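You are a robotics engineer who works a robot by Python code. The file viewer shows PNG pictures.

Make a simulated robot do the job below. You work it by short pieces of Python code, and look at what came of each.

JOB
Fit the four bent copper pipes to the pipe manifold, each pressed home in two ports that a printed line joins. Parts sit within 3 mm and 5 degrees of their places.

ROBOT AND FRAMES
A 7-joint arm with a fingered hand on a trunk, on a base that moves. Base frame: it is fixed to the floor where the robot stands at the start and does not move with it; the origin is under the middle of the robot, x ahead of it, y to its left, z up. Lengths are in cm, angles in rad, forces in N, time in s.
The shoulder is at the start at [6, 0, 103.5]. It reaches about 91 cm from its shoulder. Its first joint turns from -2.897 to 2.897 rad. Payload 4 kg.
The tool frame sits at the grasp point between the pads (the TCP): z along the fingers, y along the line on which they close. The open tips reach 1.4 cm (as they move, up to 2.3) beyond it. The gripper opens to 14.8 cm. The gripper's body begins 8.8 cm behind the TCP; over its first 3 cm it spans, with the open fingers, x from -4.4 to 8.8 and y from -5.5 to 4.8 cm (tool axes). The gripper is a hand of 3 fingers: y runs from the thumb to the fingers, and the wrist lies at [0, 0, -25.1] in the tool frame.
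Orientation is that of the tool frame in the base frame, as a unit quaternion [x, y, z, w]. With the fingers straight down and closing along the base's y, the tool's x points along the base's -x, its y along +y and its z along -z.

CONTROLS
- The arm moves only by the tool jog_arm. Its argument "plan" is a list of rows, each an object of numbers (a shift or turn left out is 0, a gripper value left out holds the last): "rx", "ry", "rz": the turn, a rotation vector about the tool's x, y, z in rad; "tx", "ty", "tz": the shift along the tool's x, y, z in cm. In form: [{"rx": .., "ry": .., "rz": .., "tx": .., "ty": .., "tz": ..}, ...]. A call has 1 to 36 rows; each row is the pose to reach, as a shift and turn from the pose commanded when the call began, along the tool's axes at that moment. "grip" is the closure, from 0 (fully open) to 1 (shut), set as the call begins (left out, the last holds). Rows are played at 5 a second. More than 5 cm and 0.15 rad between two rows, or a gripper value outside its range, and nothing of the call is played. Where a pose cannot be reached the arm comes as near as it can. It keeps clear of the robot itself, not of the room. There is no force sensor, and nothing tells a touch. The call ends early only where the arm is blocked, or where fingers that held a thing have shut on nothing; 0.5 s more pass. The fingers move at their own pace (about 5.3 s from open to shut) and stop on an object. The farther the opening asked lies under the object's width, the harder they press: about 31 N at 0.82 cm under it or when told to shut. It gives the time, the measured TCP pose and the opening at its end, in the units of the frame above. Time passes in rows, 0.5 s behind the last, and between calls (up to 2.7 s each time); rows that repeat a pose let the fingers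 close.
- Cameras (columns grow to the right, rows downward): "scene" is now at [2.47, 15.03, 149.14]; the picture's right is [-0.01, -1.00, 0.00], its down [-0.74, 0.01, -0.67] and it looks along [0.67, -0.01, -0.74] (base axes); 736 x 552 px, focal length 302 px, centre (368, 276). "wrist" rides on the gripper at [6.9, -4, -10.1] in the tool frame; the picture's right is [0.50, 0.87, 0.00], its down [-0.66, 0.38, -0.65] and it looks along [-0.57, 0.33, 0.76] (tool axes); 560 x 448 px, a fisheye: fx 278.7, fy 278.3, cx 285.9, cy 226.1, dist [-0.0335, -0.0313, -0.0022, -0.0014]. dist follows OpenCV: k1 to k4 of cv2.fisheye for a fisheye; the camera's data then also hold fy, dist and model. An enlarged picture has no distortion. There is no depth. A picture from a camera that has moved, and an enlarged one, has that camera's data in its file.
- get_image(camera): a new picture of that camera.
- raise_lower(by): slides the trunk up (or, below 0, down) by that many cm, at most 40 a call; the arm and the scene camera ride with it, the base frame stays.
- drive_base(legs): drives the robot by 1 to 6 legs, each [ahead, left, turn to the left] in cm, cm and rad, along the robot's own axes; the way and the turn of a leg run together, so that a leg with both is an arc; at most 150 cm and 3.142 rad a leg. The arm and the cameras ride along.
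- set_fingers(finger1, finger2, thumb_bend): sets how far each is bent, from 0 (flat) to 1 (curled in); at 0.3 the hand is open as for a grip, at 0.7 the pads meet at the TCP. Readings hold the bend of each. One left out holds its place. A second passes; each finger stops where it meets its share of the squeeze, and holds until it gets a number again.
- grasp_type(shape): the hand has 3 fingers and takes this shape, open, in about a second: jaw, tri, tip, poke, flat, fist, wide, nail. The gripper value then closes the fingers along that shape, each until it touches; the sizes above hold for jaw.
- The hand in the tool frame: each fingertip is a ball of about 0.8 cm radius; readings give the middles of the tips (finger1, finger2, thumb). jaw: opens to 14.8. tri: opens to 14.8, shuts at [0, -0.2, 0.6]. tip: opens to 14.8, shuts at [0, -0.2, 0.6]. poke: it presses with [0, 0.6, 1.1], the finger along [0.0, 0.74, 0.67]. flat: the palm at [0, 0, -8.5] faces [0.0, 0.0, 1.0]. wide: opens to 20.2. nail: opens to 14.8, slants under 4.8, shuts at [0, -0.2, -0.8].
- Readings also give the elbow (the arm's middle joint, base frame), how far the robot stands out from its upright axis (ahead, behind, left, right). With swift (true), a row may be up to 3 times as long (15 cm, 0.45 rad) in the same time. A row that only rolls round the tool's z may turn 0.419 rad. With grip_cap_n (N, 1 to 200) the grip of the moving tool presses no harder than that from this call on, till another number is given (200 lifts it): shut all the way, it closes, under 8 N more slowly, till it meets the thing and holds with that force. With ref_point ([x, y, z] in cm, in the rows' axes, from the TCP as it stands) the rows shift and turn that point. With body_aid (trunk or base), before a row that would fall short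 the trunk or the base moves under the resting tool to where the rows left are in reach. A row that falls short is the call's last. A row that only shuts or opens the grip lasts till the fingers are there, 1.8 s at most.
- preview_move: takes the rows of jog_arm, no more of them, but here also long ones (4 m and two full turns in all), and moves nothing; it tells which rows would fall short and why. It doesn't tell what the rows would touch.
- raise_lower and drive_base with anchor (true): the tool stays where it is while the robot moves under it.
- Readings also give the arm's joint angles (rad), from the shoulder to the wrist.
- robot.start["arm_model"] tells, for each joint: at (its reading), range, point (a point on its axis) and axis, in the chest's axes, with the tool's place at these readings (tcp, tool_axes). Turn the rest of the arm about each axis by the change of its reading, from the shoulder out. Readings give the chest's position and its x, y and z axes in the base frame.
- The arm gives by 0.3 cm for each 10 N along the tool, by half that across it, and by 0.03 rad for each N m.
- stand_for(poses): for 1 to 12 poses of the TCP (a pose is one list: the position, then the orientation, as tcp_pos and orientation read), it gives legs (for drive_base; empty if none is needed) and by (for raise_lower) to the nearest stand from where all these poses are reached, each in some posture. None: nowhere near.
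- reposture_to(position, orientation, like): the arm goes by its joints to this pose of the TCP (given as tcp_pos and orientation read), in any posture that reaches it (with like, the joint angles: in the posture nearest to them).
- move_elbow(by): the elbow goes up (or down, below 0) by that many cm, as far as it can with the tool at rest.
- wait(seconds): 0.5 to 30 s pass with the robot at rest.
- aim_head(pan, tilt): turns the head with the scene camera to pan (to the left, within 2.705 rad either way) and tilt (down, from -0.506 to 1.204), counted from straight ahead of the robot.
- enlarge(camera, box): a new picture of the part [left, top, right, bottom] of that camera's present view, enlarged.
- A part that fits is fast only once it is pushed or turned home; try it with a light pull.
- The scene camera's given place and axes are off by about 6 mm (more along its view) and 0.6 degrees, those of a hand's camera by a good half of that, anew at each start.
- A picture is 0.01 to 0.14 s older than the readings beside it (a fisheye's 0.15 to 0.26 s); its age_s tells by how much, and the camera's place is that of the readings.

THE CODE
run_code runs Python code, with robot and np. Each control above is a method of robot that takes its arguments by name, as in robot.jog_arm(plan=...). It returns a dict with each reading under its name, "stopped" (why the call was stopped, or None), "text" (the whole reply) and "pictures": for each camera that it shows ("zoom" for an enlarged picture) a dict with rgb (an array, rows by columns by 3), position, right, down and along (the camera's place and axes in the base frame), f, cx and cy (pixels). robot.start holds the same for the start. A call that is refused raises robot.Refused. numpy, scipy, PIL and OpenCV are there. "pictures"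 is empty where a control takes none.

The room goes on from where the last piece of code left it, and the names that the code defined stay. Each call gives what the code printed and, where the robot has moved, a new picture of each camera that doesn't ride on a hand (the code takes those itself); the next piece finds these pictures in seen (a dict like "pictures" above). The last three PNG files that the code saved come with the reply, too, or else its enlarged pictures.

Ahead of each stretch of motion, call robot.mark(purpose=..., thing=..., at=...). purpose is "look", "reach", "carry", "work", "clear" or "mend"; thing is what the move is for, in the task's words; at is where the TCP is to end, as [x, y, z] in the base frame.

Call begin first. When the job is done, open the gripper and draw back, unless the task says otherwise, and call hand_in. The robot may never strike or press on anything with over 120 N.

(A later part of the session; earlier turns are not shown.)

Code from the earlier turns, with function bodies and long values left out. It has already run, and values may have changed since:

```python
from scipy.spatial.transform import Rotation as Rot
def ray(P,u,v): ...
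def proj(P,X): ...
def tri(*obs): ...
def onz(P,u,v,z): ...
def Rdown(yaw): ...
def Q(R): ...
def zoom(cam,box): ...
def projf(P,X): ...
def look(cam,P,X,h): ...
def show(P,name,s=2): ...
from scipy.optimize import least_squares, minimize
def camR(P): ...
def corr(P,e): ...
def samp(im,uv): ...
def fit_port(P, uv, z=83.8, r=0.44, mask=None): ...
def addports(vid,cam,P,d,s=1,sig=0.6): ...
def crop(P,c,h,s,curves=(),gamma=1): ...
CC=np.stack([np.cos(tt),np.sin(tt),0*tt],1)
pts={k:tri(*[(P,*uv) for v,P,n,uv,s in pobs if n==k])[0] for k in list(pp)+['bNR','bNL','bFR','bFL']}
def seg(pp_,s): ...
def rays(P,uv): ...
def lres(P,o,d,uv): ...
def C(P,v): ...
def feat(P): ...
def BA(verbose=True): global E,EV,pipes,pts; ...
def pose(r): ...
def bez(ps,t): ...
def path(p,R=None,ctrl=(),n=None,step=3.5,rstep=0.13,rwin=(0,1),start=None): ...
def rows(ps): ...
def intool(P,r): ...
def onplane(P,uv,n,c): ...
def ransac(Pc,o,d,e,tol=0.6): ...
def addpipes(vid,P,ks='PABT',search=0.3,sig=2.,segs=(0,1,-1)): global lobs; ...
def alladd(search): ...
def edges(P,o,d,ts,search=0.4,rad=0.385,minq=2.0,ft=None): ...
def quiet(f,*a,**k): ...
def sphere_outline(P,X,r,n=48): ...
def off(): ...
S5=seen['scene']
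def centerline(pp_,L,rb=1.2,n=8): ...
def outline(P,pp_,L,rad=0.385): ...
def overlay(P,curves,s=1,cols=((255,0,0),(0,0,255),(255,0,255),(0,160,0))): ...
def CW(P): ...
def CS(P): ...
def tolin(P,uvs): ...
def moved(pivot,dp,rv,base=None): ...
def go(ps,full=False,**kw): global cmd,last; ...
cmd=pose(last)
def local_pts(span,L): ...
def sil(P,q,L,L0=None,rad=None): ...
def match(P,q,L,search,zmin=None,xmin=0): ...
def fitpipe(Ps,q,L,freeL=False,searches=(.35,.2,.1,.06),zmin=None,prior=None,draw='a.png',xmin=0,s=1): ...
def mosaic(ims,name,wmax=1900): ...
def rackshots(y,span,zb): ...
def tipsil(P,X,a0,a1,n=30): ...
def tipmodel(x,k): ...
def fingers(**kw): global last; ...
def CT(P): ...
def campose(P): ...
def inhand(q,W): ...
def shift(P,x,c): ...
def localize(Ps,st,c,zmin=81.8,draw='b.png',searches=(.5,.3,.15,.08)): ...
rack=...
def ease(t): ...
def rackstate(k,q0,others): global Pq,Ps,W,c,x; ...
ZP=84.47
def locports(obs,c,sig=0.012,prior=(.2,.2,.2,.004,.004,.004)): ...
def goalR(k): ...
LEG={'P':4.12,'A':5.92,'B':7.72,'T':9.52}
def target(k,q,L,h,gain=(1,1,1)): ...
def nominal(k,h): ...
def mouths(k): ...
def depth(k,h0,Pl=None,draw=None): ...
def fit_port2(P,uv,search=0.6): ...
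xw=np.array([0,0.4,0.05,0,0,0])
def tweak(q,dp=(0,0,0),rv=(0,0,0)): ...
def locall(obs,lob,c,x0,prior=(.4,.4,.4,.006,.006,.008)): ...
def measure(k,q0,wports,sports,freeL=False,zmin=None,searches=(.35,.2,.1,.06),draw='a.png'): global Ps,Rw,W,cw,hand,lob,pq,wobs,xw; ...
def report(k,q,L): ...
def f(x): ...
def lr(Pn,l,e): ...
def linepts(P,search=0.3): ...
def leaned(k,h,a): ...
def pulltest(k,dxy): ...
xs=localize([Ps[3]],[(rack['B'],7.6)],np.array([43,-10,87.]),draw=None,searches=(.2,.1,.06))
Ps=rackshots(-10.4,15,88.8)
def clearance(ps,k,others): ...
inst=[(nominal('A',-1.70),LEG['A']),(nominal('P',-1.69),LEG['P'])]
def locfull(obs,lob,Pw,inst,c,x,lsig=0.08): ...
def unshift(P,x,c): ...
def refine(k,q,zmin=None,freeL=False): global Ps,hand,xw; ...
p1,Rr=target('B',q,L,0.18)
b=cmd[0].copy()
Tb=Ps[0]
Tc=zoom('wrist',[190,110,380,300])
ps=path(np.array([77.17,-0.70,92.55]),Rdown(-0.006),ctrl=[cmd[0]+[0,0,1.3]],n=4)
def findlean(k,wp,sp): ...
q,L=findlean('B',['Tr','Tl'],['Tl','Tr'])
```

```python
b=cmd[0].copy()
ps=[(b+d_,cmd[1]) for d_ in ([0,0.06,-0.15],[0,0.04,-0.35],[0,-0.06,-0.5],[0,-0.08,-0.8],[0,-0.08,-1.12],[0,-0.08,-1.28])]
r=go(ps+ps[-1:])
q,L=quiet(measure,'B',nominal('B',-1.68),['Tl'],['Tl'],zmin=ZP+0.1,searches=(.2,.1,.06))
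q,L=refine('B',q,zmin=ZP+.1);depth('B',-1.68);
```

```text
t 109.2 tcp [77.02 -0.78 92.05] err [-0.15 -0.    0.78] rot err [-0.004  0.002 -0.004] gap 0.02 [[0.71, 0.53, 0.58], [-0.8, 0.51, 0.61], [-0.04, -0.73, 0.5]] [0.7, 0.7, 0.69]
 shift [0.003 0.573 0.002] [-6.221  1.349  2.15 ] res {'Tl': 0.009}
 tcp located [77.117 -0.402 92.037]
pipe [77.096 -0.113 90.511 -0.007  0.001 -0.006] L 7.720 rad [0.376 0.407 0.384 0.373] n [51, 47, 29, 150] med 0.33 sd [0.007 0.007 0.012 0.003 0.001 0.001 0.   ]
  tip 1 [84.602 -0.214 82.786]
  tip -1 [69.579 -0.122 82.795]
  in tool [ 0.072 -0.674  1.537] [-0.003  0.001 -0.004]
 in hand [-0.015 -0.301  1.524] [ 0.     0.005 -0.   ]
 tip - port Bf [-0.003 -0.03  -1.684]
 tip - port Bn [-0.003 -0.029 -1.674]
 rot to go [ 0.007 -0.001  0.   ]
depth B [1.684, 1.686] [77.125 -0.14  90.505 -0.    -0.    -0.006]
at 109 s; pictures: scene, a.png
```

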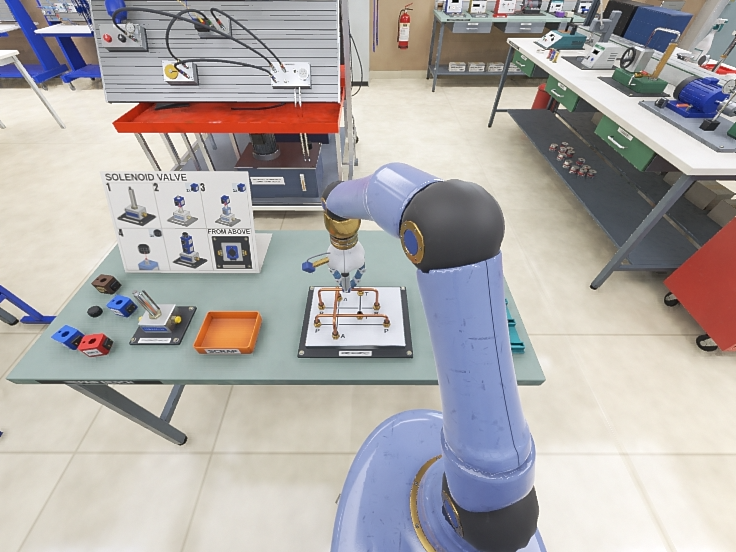

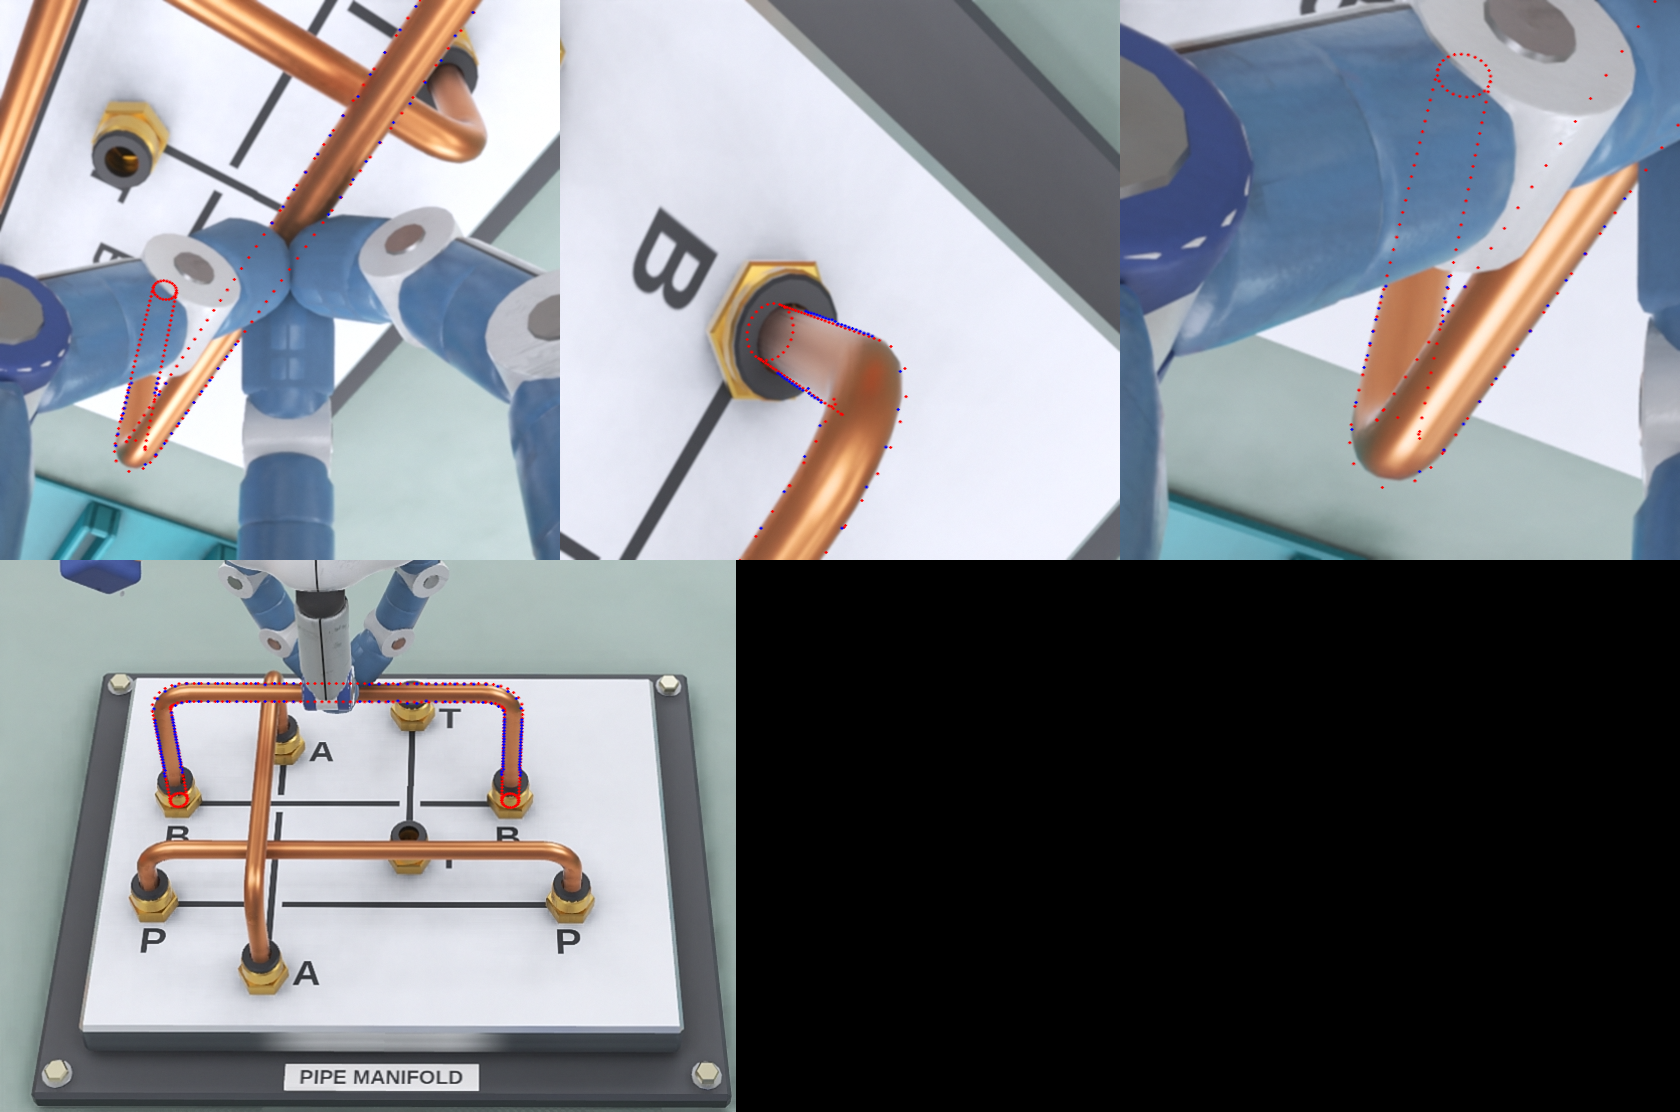

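```python
pulltest('B',[0,-0.03])
depth('B',-1.55,draw='a.png');
```

```text
t 110.8 tcp [77.16 -0.82 91.35] err [-0.01 -0.01  0.08] rot err [ 0.     0.006 -0.002] gap 2.86 [[1.9, 1.13, 0.63], [-1.93, 1.11, 0.67], [-0.06, -2.2, 0.64]] [0.62, 0.62, 0.62]
t 112.8 tcp [77.21 -0.87 91.16] err [ 0.04  -0.06  -0.112] rot err [ 0.     0.006 -0.002] gap 0.93 [[0.47, 0.64, 0.45], [-0.77, 0.56, 0.43], [0.01, -1.3, 0.53]] [0.7, 0.7, 0.66]
t 113.5 tcp [77.16 -0.94 91.25] err [-0.01  -0.13  -0.322] rot err [ 0.     0.006 -0.002] gap 0.77 [[0.56, 0.55, 0.64], [-0.77, 0.56, 0.43], [0.01, -1.3, 0.53]] [0.7, 0.69, 0.66]
hand rose [-0.083 -0.078  0.264]
depth B [1.716, 1.751] [77.085 -0.136 90.456  0.    -0.002 -0.006]
at 114 s; pictures: scene, b.png, a.png
```

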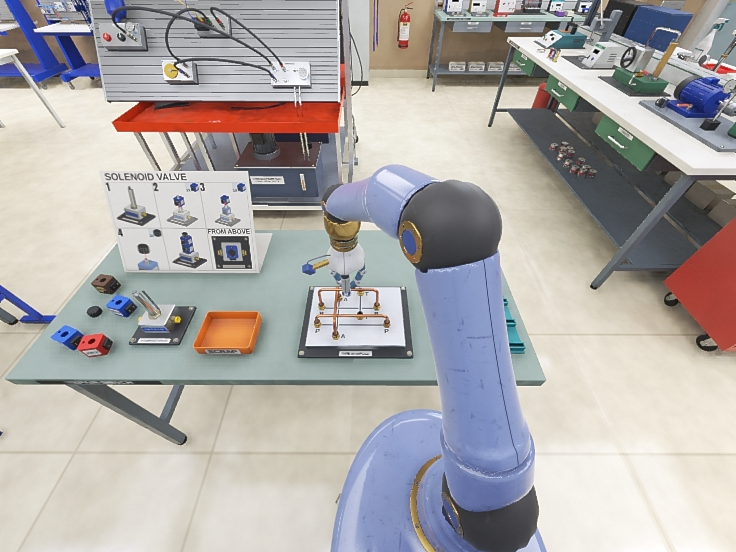

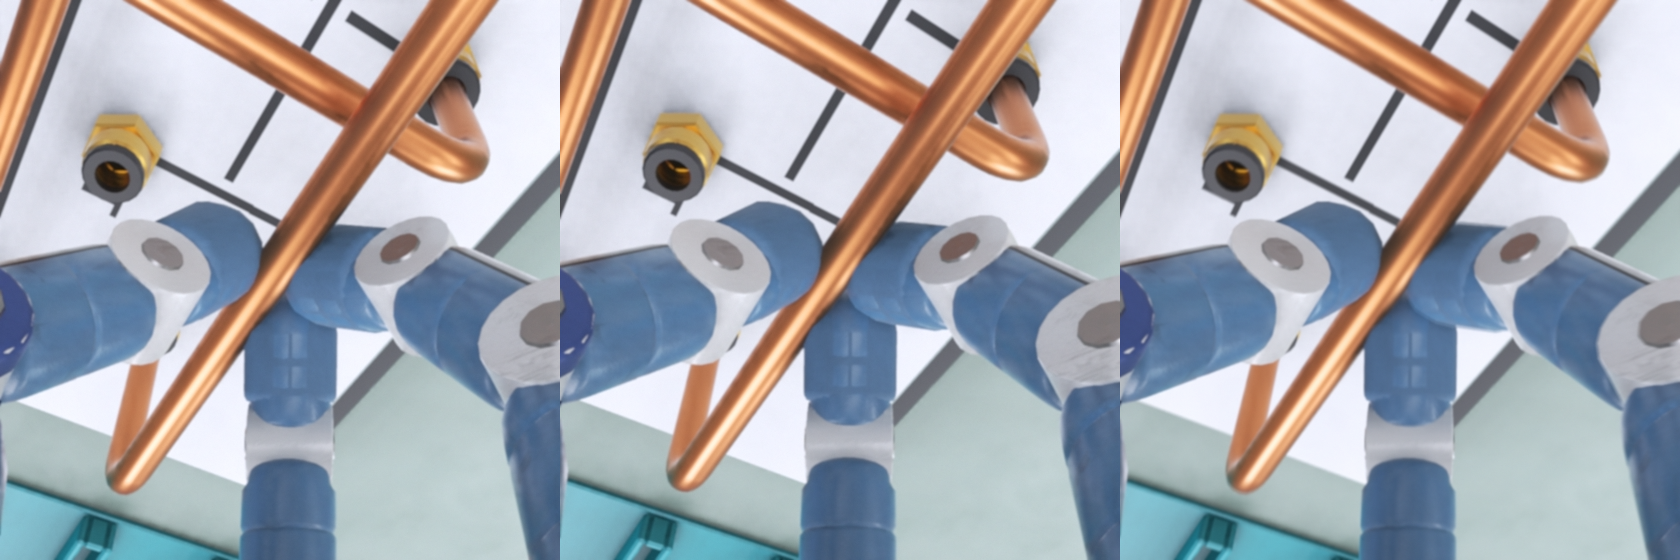

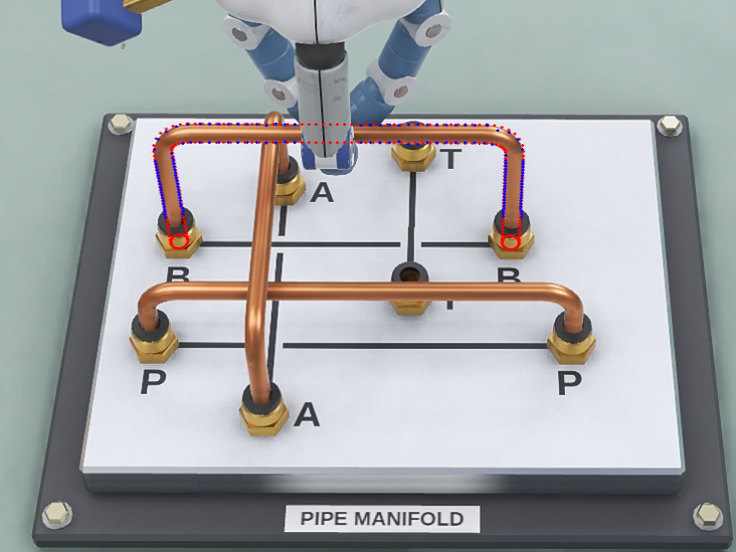

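```python
print(cmd)
from PIL import Image
S=robot.get_image(camera='scene')['pictures']['scene']
Image.fromarray(S['rgb']).save('a.png')
Z=zoom('scene',[230,170,520,390]);Image.fromarray(Z['rgb']).save('b.png')
```

```text
(array([77.17 , -0.81 , 91.572]), array([[ 1.   , -0.006, -0.   ],
       [-0.006, -1.   , -0.   ],
       [ 0.   , -0.   , -1.   ]]))
at 114 s; pictures: a.png, b.png
```

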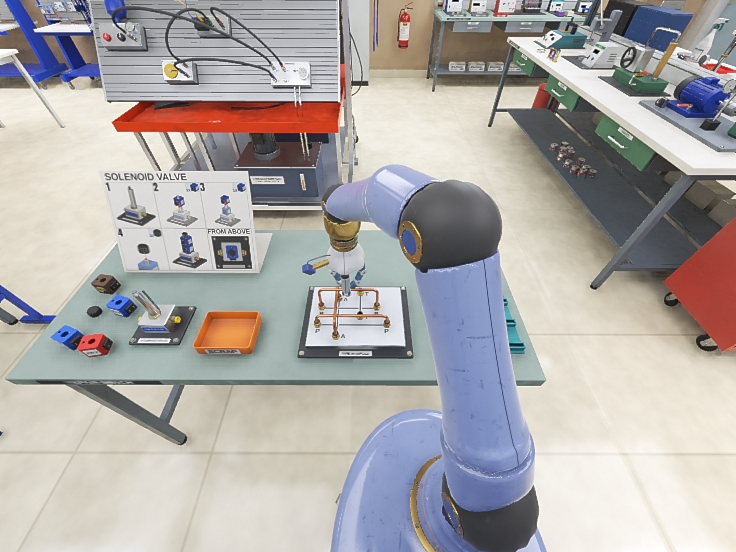

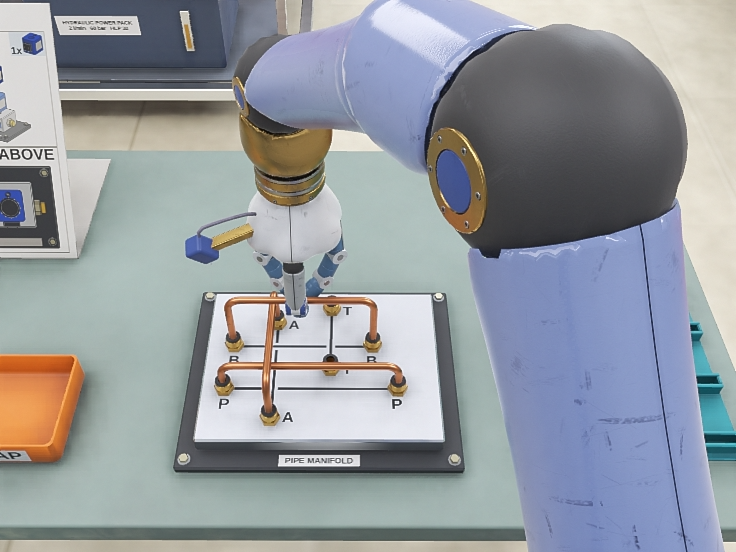

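```python
robot.mark(purpose='clear',thing='copper pipe in the B ports',at=[77.2,-0.8,91.6])
go([cmd],grip=0.715)
inst.append((nominal('B',-1.69),LEG['B']))
tg=np.array([43.08,3.57,90.32])
robot.mark(purpose='reach',thing='last bent copper pipe (for the T ports)',at=[float(v) for v in tg])
ps=path(tg,Rdown(-0.004),ctrl=[cmd[0]+[0,0,6],cmd[0]+[-4,0,7],tg+[3,0,9],tg+[0,0,8],tg+[0,0,4]],step=4)
print(np.round([p for p,_ in ps],1))
go(ps+ps[-1:],grip=0.715,grip_cap_n=10)
Ps=rackshots(3.6,8,89.69);W=robot.get_image(camera='wrist')['pictures']['wrist'];c=campose(W)[0]
x=localize(Ps[:3],[(rack['T'],LEG['T'])],c);print(c,c+x[:3],'pipe-tcp',rack['T'][:3]-c-x[:3])
Image.fromarray(W['rgb']).save('a.png')
```

```text
t 115.0 tcp [77.16 -0.87 91.49] err [-0.01  -0.06  -0.082] rot err [ 0.     0.006 -0.002] gap 4.3 [[2.6, 1.47, 0.55], [-2.54, 1.54, 0.66], [-0.07, -2.94, 0.56]] [0.58, 0.59, 0.58]
[[77.2 -0.8 92.1]
 [77.  -0.8 92.9]
 [76.7 -0.8 93.8]
 [76.1 -0.7 94.7]
 [74.9 -0.6 95.6]
 [73.1 -0.4 96.4]
 [70.6 -0.1 97. ]
 [67.5  0.3 97.5]
 [63.9  0.8 97.9]
 [60.   1.4 98.1]
 [56.1  1.9 98.1]
 [52.6  2.4 97.9]
 [49.6  2.8 97.5]
 [47.3  3.1 96.9]
 [45.5  3.3 96.2]
 [44.4  3.4 95.4]
 [43.7  3.5 94.5]
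 [43.3  3.5 93.6]
 [43.2  3.6 92.7]
 [43.1  3.6 91.9]
 [43.1  3.6 91.2]
 [43.1  3.6 90.7]
 [43.1  3.6 90.4]
 [43.1  3.6 90.3]]
t 120.0 tcp [42.97  3.65 90.46] err [-0.11  0.08  0.14] rot err [0.    0.004 0.   ] gap 4.26 [[2.6, 1.47, 0.55], [-2.54, 1.54, 0.66], [-0.07, -2.94, 0.56]] [0.58, 0.59, 0.58]
cam shift [-0.19   0.065 -0.013] [-2.796  0.036 -3.712] med 0.2176997774742932
[43.031  3.521 90.358] [42.841  3.586 90.345] pipe-tcp [ 0.199  0.014 -0.655]
at 120 s; pictures: scene, b.png, a.png
```

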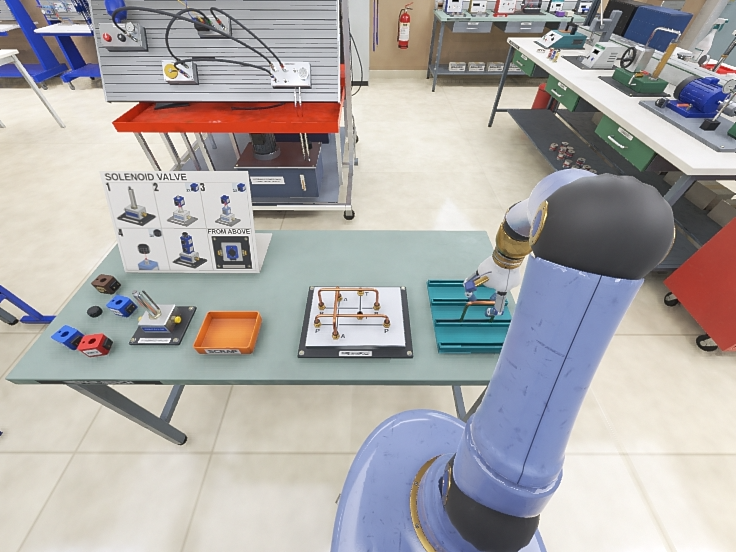

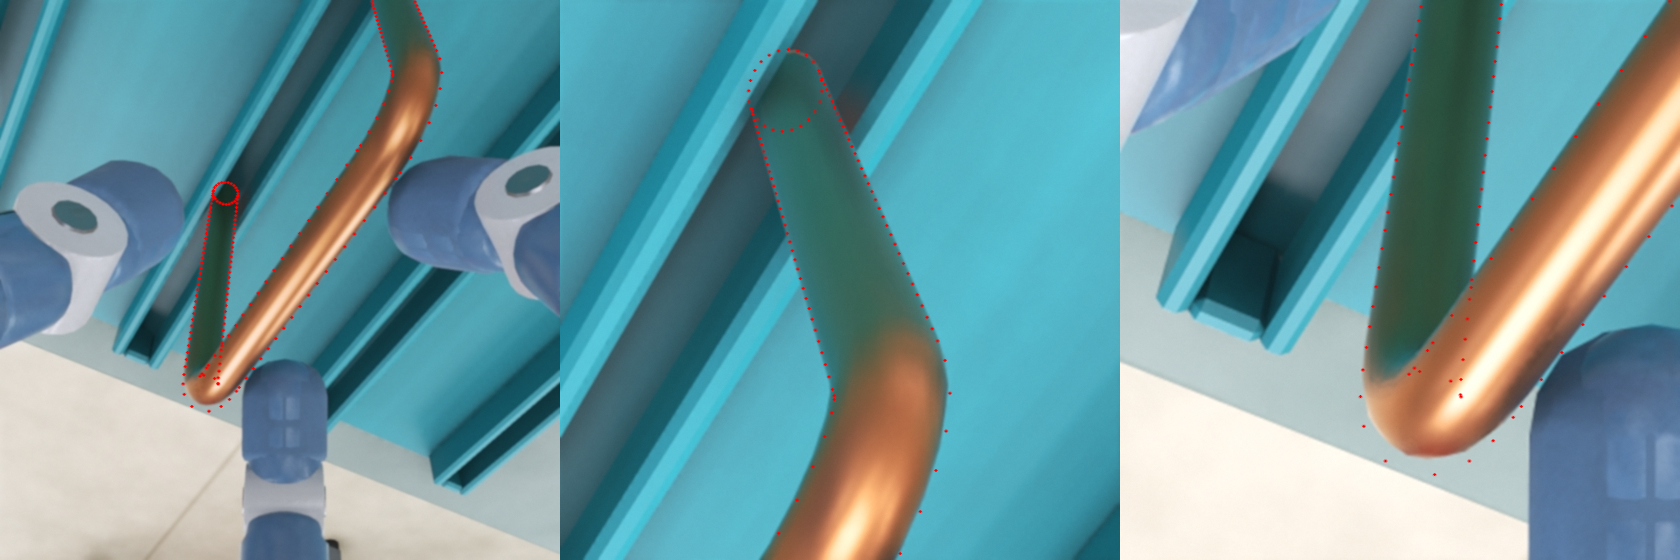

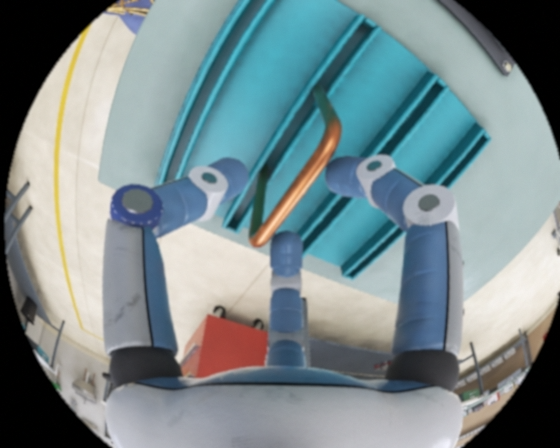

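```python
fingers(finger1=0.618,finger2=0.618,thumb_bend=0.703)
Ta=zoom('wrist',[190,110,380,300])
robot.mark(purpose='carry',thing='last bent copper pipe, to the T ports',at=[74.2,-1.4,93.2])
go([cmd,cmd]+path(cmd[0]+[0,0,0.9],n=3))
Ps=rackshots(3.6,8,90.6);W=robot.get_image(camera='wrist')['pictures']['wrist'];c=campose(W)[0]
q,L=fitpipe(Ps[:3],tweak(rack['T'],[0.19,-0.06,0.9]),LEG['T'],zmin=81.8);print(inhand(q,W))
mosaic([Ta['rgb'],Ps[0]['rgb']],'b.png')
```

```text
t 121.3 None tcp [42.97, 3.63, 90.48] gap 1.73 [[2.06, 1.27, 0.65], [-2.01, 1.25, 0.54], [0.02, -1.17, 0.75]] [0.61, 0.61, 0.69] fingers
t 122.6 tcp [43.07  3.59 91.3 ] err [-0.01  0.02  0.08] rot err [-0.002  0.004 -0.002] gap 1.47 [[2.2, 1.0, 0.47], [-2.2, 1.06, 0.46], [-0.01, -1.11, 0.53]] [0.62, 0.62, 0.68]
pipe [43.161  3.462 90.322  0.017  0.009  0.009] L 9.520 rad [0.395 0.405 0.396] n [69, 72, 16] med 0.15 sd [0.029 0.028 0.079 0.01  0.007 0.004 0.   ]
  tip 1 [47.075  3.662 80.766]
  tip -1 [39.066  3.588 80.841]
  in tool [0.096 0.126 0.978] [ 0.019 -0.005 -0.015]
[ 0.069  0.124  0.968  0.02  -0.006 -0.016]
at 123 s; pictures: scene, a.png, b.png
```

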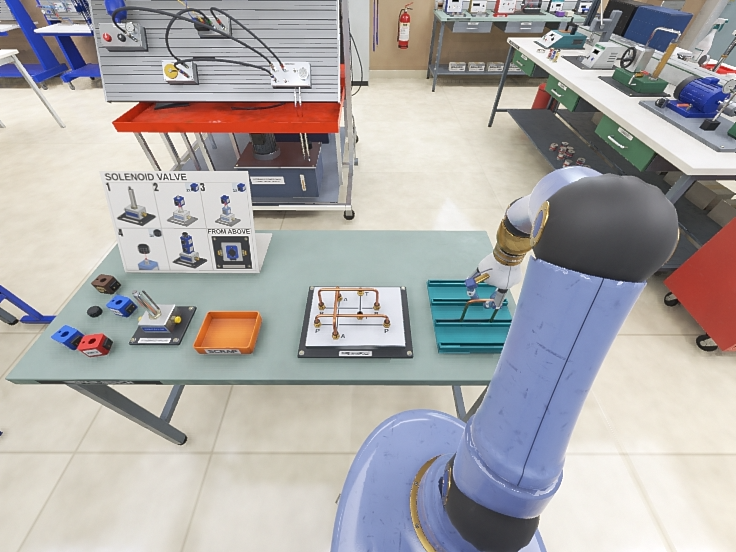

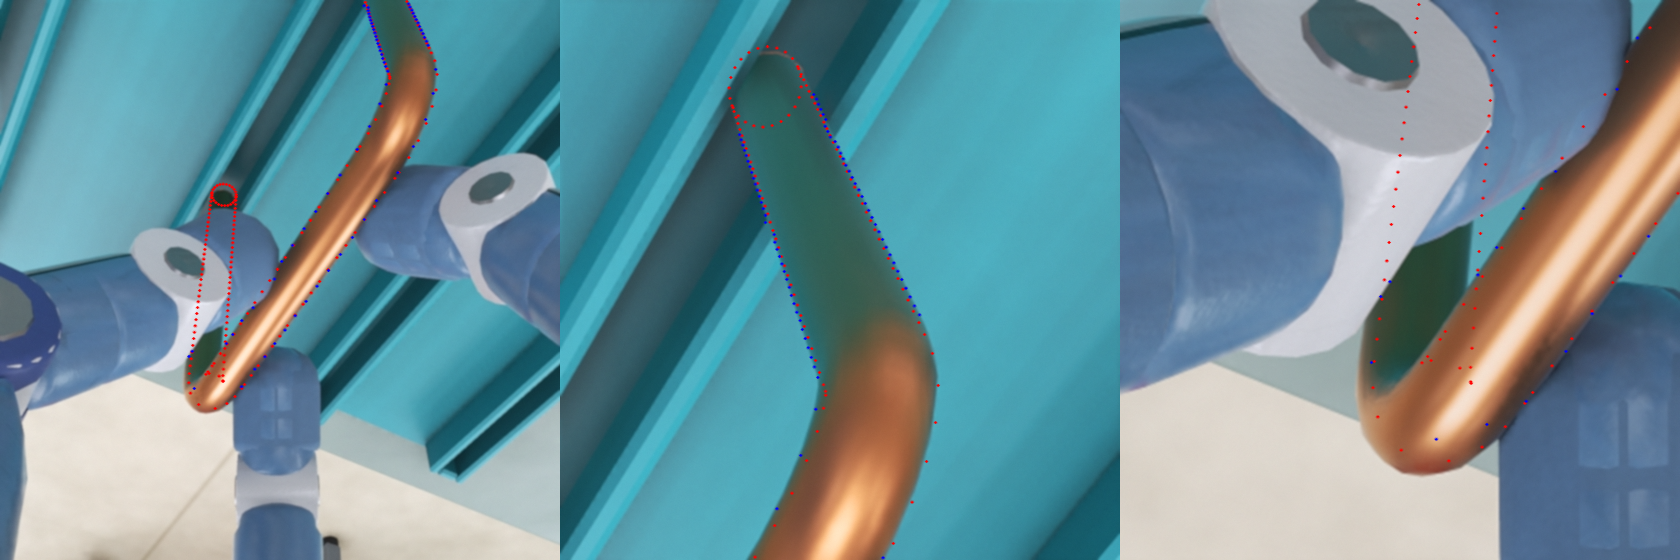

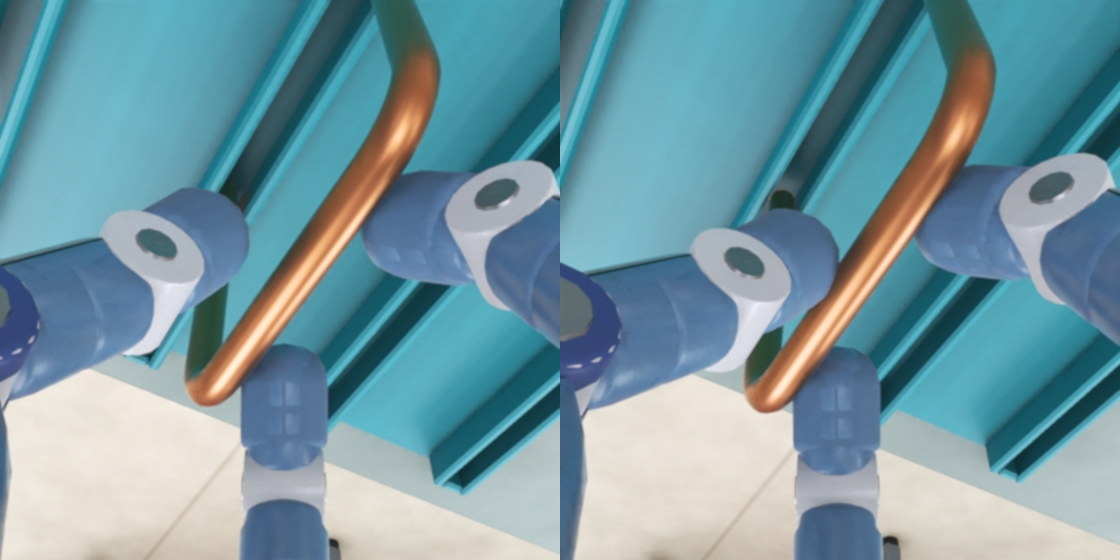

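```python
Ps=rackshots(3.6,8,90.6);W=robot.get_image(camera='wrist')['pictures']['wrist'];c,Rc=campose(W)
for dz in (0.55,0.7):
    q0=np.r_[c+Rc@[0.2,-0.05,dz],0,0,0,8.01]
    q,L=fitpipe(Ps[:3],q0,LEG['T'],zmin=80.5,searches=(.2,.12,.08,.06));print(inhand(q,W))
Image.fromarray(Ps[3]['rgb']).save('b.png')
tg=np.array([74.2,-1.4,95.25]);p0=cmd[0]
ps=path(tg,Rdown(-np.pi/2-0.006),ctrl=[p0+[0,0,8],p0+[0,0,13],p0+[6,-1,15],tg+[-3,0,13],tg+[0,0,14],tg+[0,0,12],tg+[0,0,6]],step=3.2,rstep=0.12,rwin=(.12,.72))
print(len(ps));print(np.c_[np.round([p for p,_ in ps],1),[round(np.arctan2(R[1,0],R[0,0]),2) for _,R in ps],clearance(ps,'T',inst)])
```

```text
pipe [43.259  3.612 90.729  0.003  0.018  0.007] L 9.520 rad [0.383 0.398 0.39 ] n [86, 93, 19] med 0.18 sd [0.012 0.012 0.032 0.001 0.001 0.002 0.   ]
  tip 1 [47.092  3.673 81.139]
  tip -1 [39.083  3.615 81.283]
  in tool [ 0.191 -0.024  0.57 ] [ 0.005 -0.014 -0.013]
[ 0.165 -0.025  0.559  0.007 -0.014 -0.013]
pipe [43.256  3.609 90.72   0.003  0.018  0.007] L 9.520 rad [0.383 0.398 0.391] n [86, 92, 19] med 0.21 sd [0.013 0.012 0.032 0.001 0.001 0.002 0.   ]
  tip 1 [47.088  3.667 81.129]
  tip -1 [39.079  3.614 81.274]
  in tool [ 0.188 -0.021  0.579] [ 0.005 -0.014 -0.013]
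[ 0.162 -0.022  0.569  0.007 -0.014 -0.013]
32
[[ 43.1    3.6   92.    -0.    19.3 ]
 [ 43.1    3.6   92.9   -0.    19.3 ]
 [ 43.1    3.6   94.1   -0.    19.3 ]
 [ 43.2    3.5   95.4   -0.    19.2 ]
 [ 43.4    3.5   96.7   -0.    19.  ]
 [ 43.8    3.4   98.1   -0.03  18.7 ]
 [ 44.5    3.3   99.5   -0.12  18.4 ]
 [ 45.5    3.2  100.8   -0.21  17.8 ]
 [ 47.     2.9  102.1   -0.31  17.  ]
 [ 48.9    2.6  103.2   -0.41  15.9 ]
 [ 51.3    2.2  104.2   -0.52  14.7 ]
 [ 54.     1.7  105.1   -0.63  12.7 ]
 [ 57.     1.2  105.8   -0.75  10.7 ]
 [ 60.     0.7  106.4   -0.86   9.  ]
 [ 62.9    0.3  106.8   -0.98   7.7 ]
 [ 65.6   -0.2  107.    -1.1    7.1 ]
 [ 68.    -0.5  107.    -1.21   6.9 ]
 [ 69.9   -0.8  106.8   -1.33   6.3 ]
 [ 71.4   -1.   106.4   -1.44   5.6 ]
 [ 72.5   -1.2  105.8   -1.55   5.  ]
 [ 73.2   -1.3  104.9   -1.58   4.3 ]
 [ 73.7   -1.3  103.9   -1.58   3.4 ]
 [ 74.    -1.4  102.8   -1.58   2.6 ]
 [ 74.1   -1.4  101.6   -1.58   2.1 ]
 [ 74.2   -1.4  100.3   -1.58   1.9 ]
 [ 74.2   -1.4   99.2   -1.58   1.9 ]
 [ 74.2   -1.4   98.1   -1.58   1.9 ]
 [ 74.2   -1.4   97.1   -1.58   1.9 ]
 [ 74.2   -1.4   96.3   -1.58   1.9 ]
 [ 74.2   -1.4   95.7   -1.58   1.9 ]
 [ 74.2   -1.4   95.4   -1.58   1.9 ]
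 [ 74.2   -1.4   95.2   -1.58   1.9 ]]
at 123 s; pictures: a.png, b.png
```

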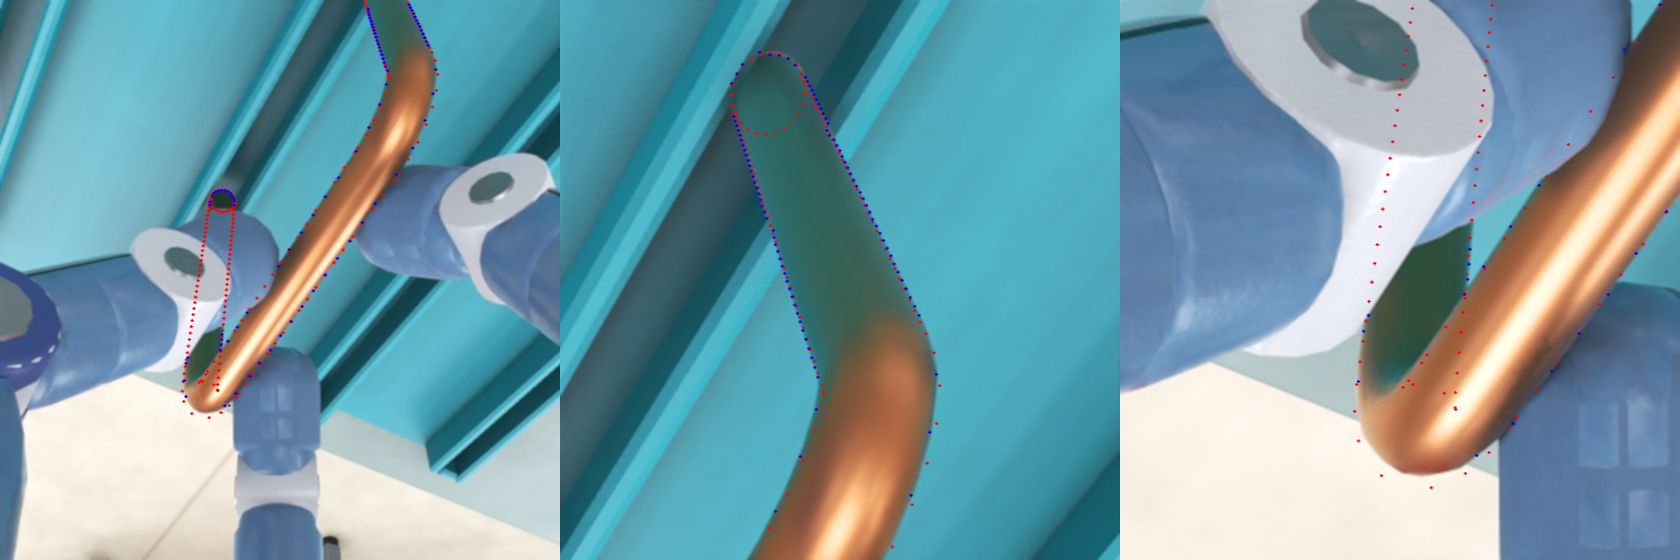

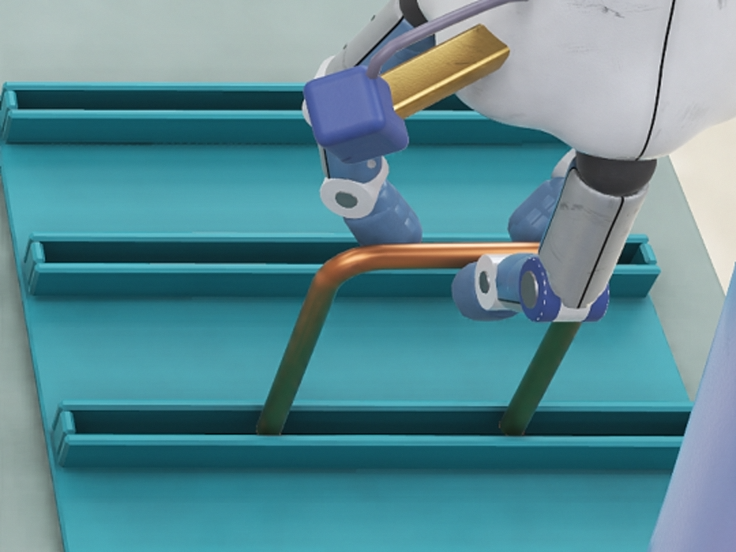

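```python
tg=np.array([74.2,-1.4,95.15]);p0=cmd[0]
ps=path(tg,Rdown(-np.pi/2-0.012),ctrl=[p0+[0,0,8],p0+[0,0,12],p0+[6,-1,13],tg+[-3,0,11],tg+[0,0,12],tg+[0,0,11],tg+[0,0,6]],step=3.2,rstep=0.12,rwin=(.12,.70))
print(len(ps),clearance(ps,'T',inst).min())
go(ps+ps[-1:])
W=robot.get_image(camera='wrist')['pictures']['wrist']
mosaic([zoom('wrist',[190,80,380,270])['rgb'],look('scene',S5,[76,3,88],61)['rgb']],'b.png')
Image.fromarray(W['rgb']).save('a.png')
```

```text
33 1.9
t 129.5 tcp [74.16 -1.6  95.28] err [-0.04 -0.2   0.13] rot err [-0.004  0.004  0.004] gap 1.47 [[2.2, 1.0, 0.47], [-2.2, 1.06, 0.46], [-0.01, -1.11, 0.53]] [0.62, 0.62, 0.68]
at 130 s; pictures: scene, b.png, a.png
```

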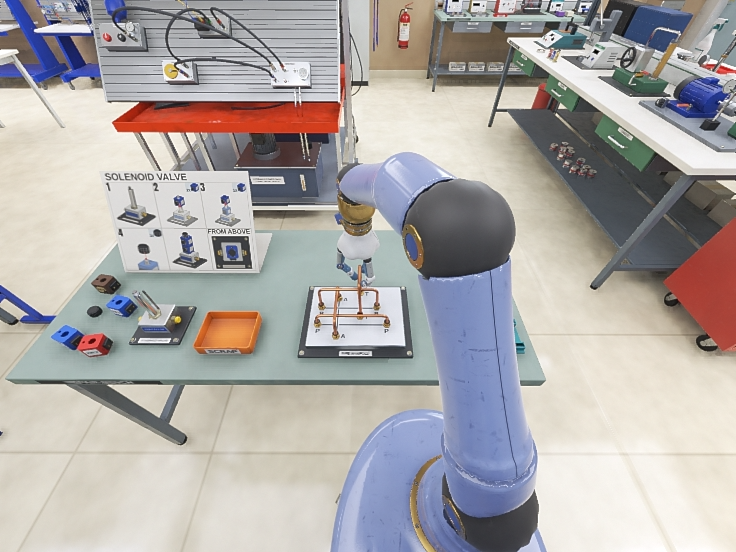

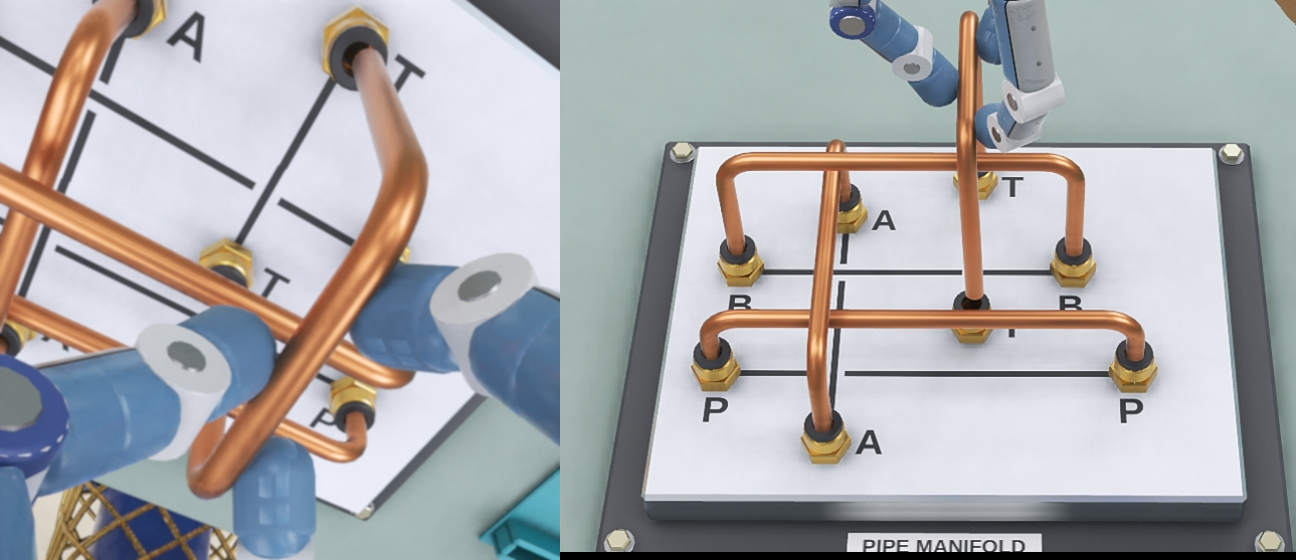

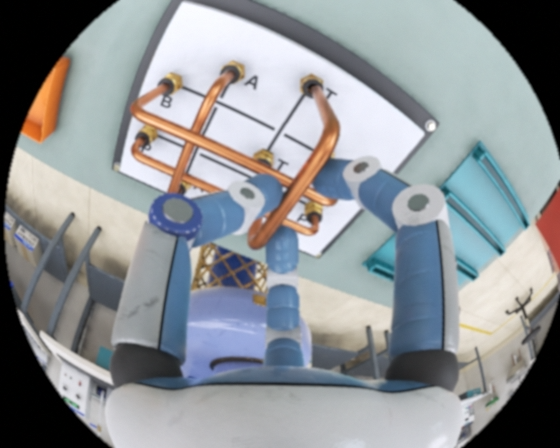

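```python
H=CS(look('scene',S5,[76,3,86],61))
for n in ['Pf','Pn','Bf','Bn','Al','Ar','Tl']:
    uv,s=fit_port(H,proj(H,pts[n]),ZP)[:2];uv2,s2=fit_port2(H,proj(H,pts[n]))
    print(n,pts[n]-onz(H,*uv,ZP),s,pts[n]-onz(H,*uv2,ZP),s2)
```

```text
Pf [ 0.235  0.147 -0.   ] 11.804966072240315 [ 0.077 -0.179 -0.   ] 0.402632639457279
Pn [-0.244  0.015 -0.001] 7.739805113875503 [ 0.035 -0.1   -0.001] 0.4965248151278172
Bf [ 0.049 -0.082 -0.   ] 11.207894526315187 [ 0.068 -0.079 -0.   ] 0.522222660537019
Bn [-0.21   0.052 -0.   ] 7.5496337027888485 [ 0.039 -0.098 -0.   ] 0.4192402676341809
Al [-0.244 -0.242  0.   ] 10.846375244959782 [ 0.06  -0.066  0.   ] 0.44270625305925154
Ar [0.205 0.147 0.   ] 12.50666705242805 [ 0.092 -0.109  0.   ] 0.344984969465747
Tl [ 0.037 -0.023 -0.   ] 29.732366171647318 [ 0.018 -0.023 -0.   ] 0.3184954618558662
at 130 s; pictures: 604_zoom.png
```

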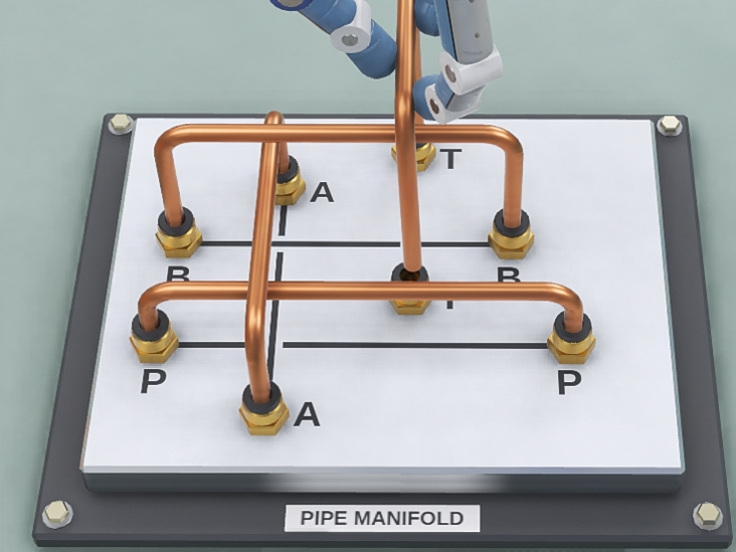

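```python
def measureT(q0,wports,zmin=None,searches=(.3,.2,.1,.06),draw='a.png'):
    global W,Ps,cw,xw,Rw,pq,wobs,hand,lob,xs
    k='T'
    W=robot.get_image(camera='wrist')['pictures']['wrist'];cw,Rw=campose(W)
    obs=[];pq=[];x0=np.array([-.05,.4,.08])
    for n in wports:
        P=CW(look('wrist',W,pts[n]-x0,32));uv,s=fit_port2(P,proj(P,pts[n]-x0));print(n,round(s,2),end=' ')
        if s>0.35:obs.append((P,n,uv,0.012 if s>0.8 else 0.025))
        X=onz(P,*uv,ZP);pq.append(crop(P,uv,120,1.1,[proj(P,X+CC*.43),proj(P,X+CC*.725)]))
    xw=quiet(locports,[o[:3] for o in obs],cw,sig=0.03,prior=(.4,.4,.4,.004,.004,.006));wobs=obs
    wide=[CW(zoom('wrist',b)) for b in ([190,80,380,270],[170,40,300,170],[250,50,390,190])]
    lob=[(P,linepts(shift(P,xw,cw),0.15)) for P in wide]
    xw=locall(obs,lob,cw,xw)
    Pw=[CW(zoom('wrist',b_)) for b_ in ([120,55,250,185],[200,120,340,260])]
    xw=locfull(wobs,lob,Pw,inst,cw,xw)
    mid=(pts['Tr']+pts['Tl'])/2
    H=CS(look('scene',S5,[76,2,88.5],61))
    ls=[(H,linepts(shift(H,np.array([.035,0,0,0,0,0]),mid),0.15))]
    ms=[(q_,L_,match(shift(H,np.array([.035,0,0,0,0,0]),mid),q_,L_,.12,ZP+.2)) for q_,L_ in inst]
    def f(x):
        r=[x/(.05,.05,.05,.0005,.0005,.0005)];Pn=shift(H,x,mid)
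        for q_,L_,m in ms:
            X=sil(Pn,q_,L_)[0][m[:,0].astype(int)];r.append(((proj(Pn,X)-m[:,1:3])*m[:,3:5]).sum(1)/m[:,5]/np.where(m[:,6]==1,0.3,0.08))
        return np.concatenate(r)
    xs=least_squares(f,np.zeros(6),loss='soft_l1',x_scale=[1,1,1,.05,.05,.05]).x;print(' scene shift',xs[:3],xs[3:]*1000);H=shift(H,xs,mid)
    q0=np.array(q0,float);e1,d1=seg(q0,1);e2,d2=seg(q0,-1);L=LEG[k]
    Ps=[shift(P,xw,cw) for P in (wide[0],CW(look('wrist',W,e1+d1*(L*.5)-xw[:3],42)),CW(look('wrist',W,e2+d2*(L*.25)-xw[:3],44)))]+[H]
    print(' tcp located',cw+xw[:3],'cmd',cmd[0])
    q,L=fitpipe(Ps,q0,L,zmin=zmin,searches=searches,draw=draw)
    Rt=Rot.from_rotvec(xw[3:]).as_matrix()@Rw;hand=(cw+xw[:3],Rt)
    report(k,q,L)
    return q,L
q,L=measureT(tweak(nominal('T',0.7),[0,-.15,0]),['Tr','Ar','Bf','Pn'])
mouths('T');mosaic(pq,'c.png')
```

```text
Tr 0.55 Ar 0.4 Bf 0.46 Pn 0.46  shift [0.178 0.353 0.051] [-1.929  7.498  3.791] res {'Tr': 0.089, 'Ar': 0.056, 'Bf': 0.112, 'Pn': 0.035} lines 140 0.0055
 shift [ 0.129  0.297 -0.05 ] [5.189 5.136 1.925] res {'Tr': 0.081, 'Ar': 0.031, 'Bf': 0.155, 'Pn': 0.057}
 scene shift [ 0.041 -0.012  0.007] [ 0.005  0.035 -0.083]
 tcp located [74.042 -1.216 95.241] cmd [74.2  -1.4  95.15]
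pipe [74.131 -1.384 94.699 -0.003  0.026 -1.573] L 9.520 rad [0.381 0.393 0.392 0.372] n [136, 95, 22, 137] med 0.36 sd [0.005 0.007 0.015 0.001 0.001 0.001 0.   ]
  tip 1 [73.942 -5.251 85.124]
  tip -1 [73.963  2.76  85.24 ]
  in tool [-0.218  0.028  0.58 ] [-0.015 -0.019 -0.006]
 in hand [ 0.169 -0.094  0.541] [-0.011 -0.012 -0.004]
 tip - port Tr [-0.114 -0.129  0.653]
 tip - port Tl [-0.143 -0.13   0.771]
 rot to go [-0.015 -0.019 -0.004]
at 130 s; pictures: a.png, b.png, c.png
```

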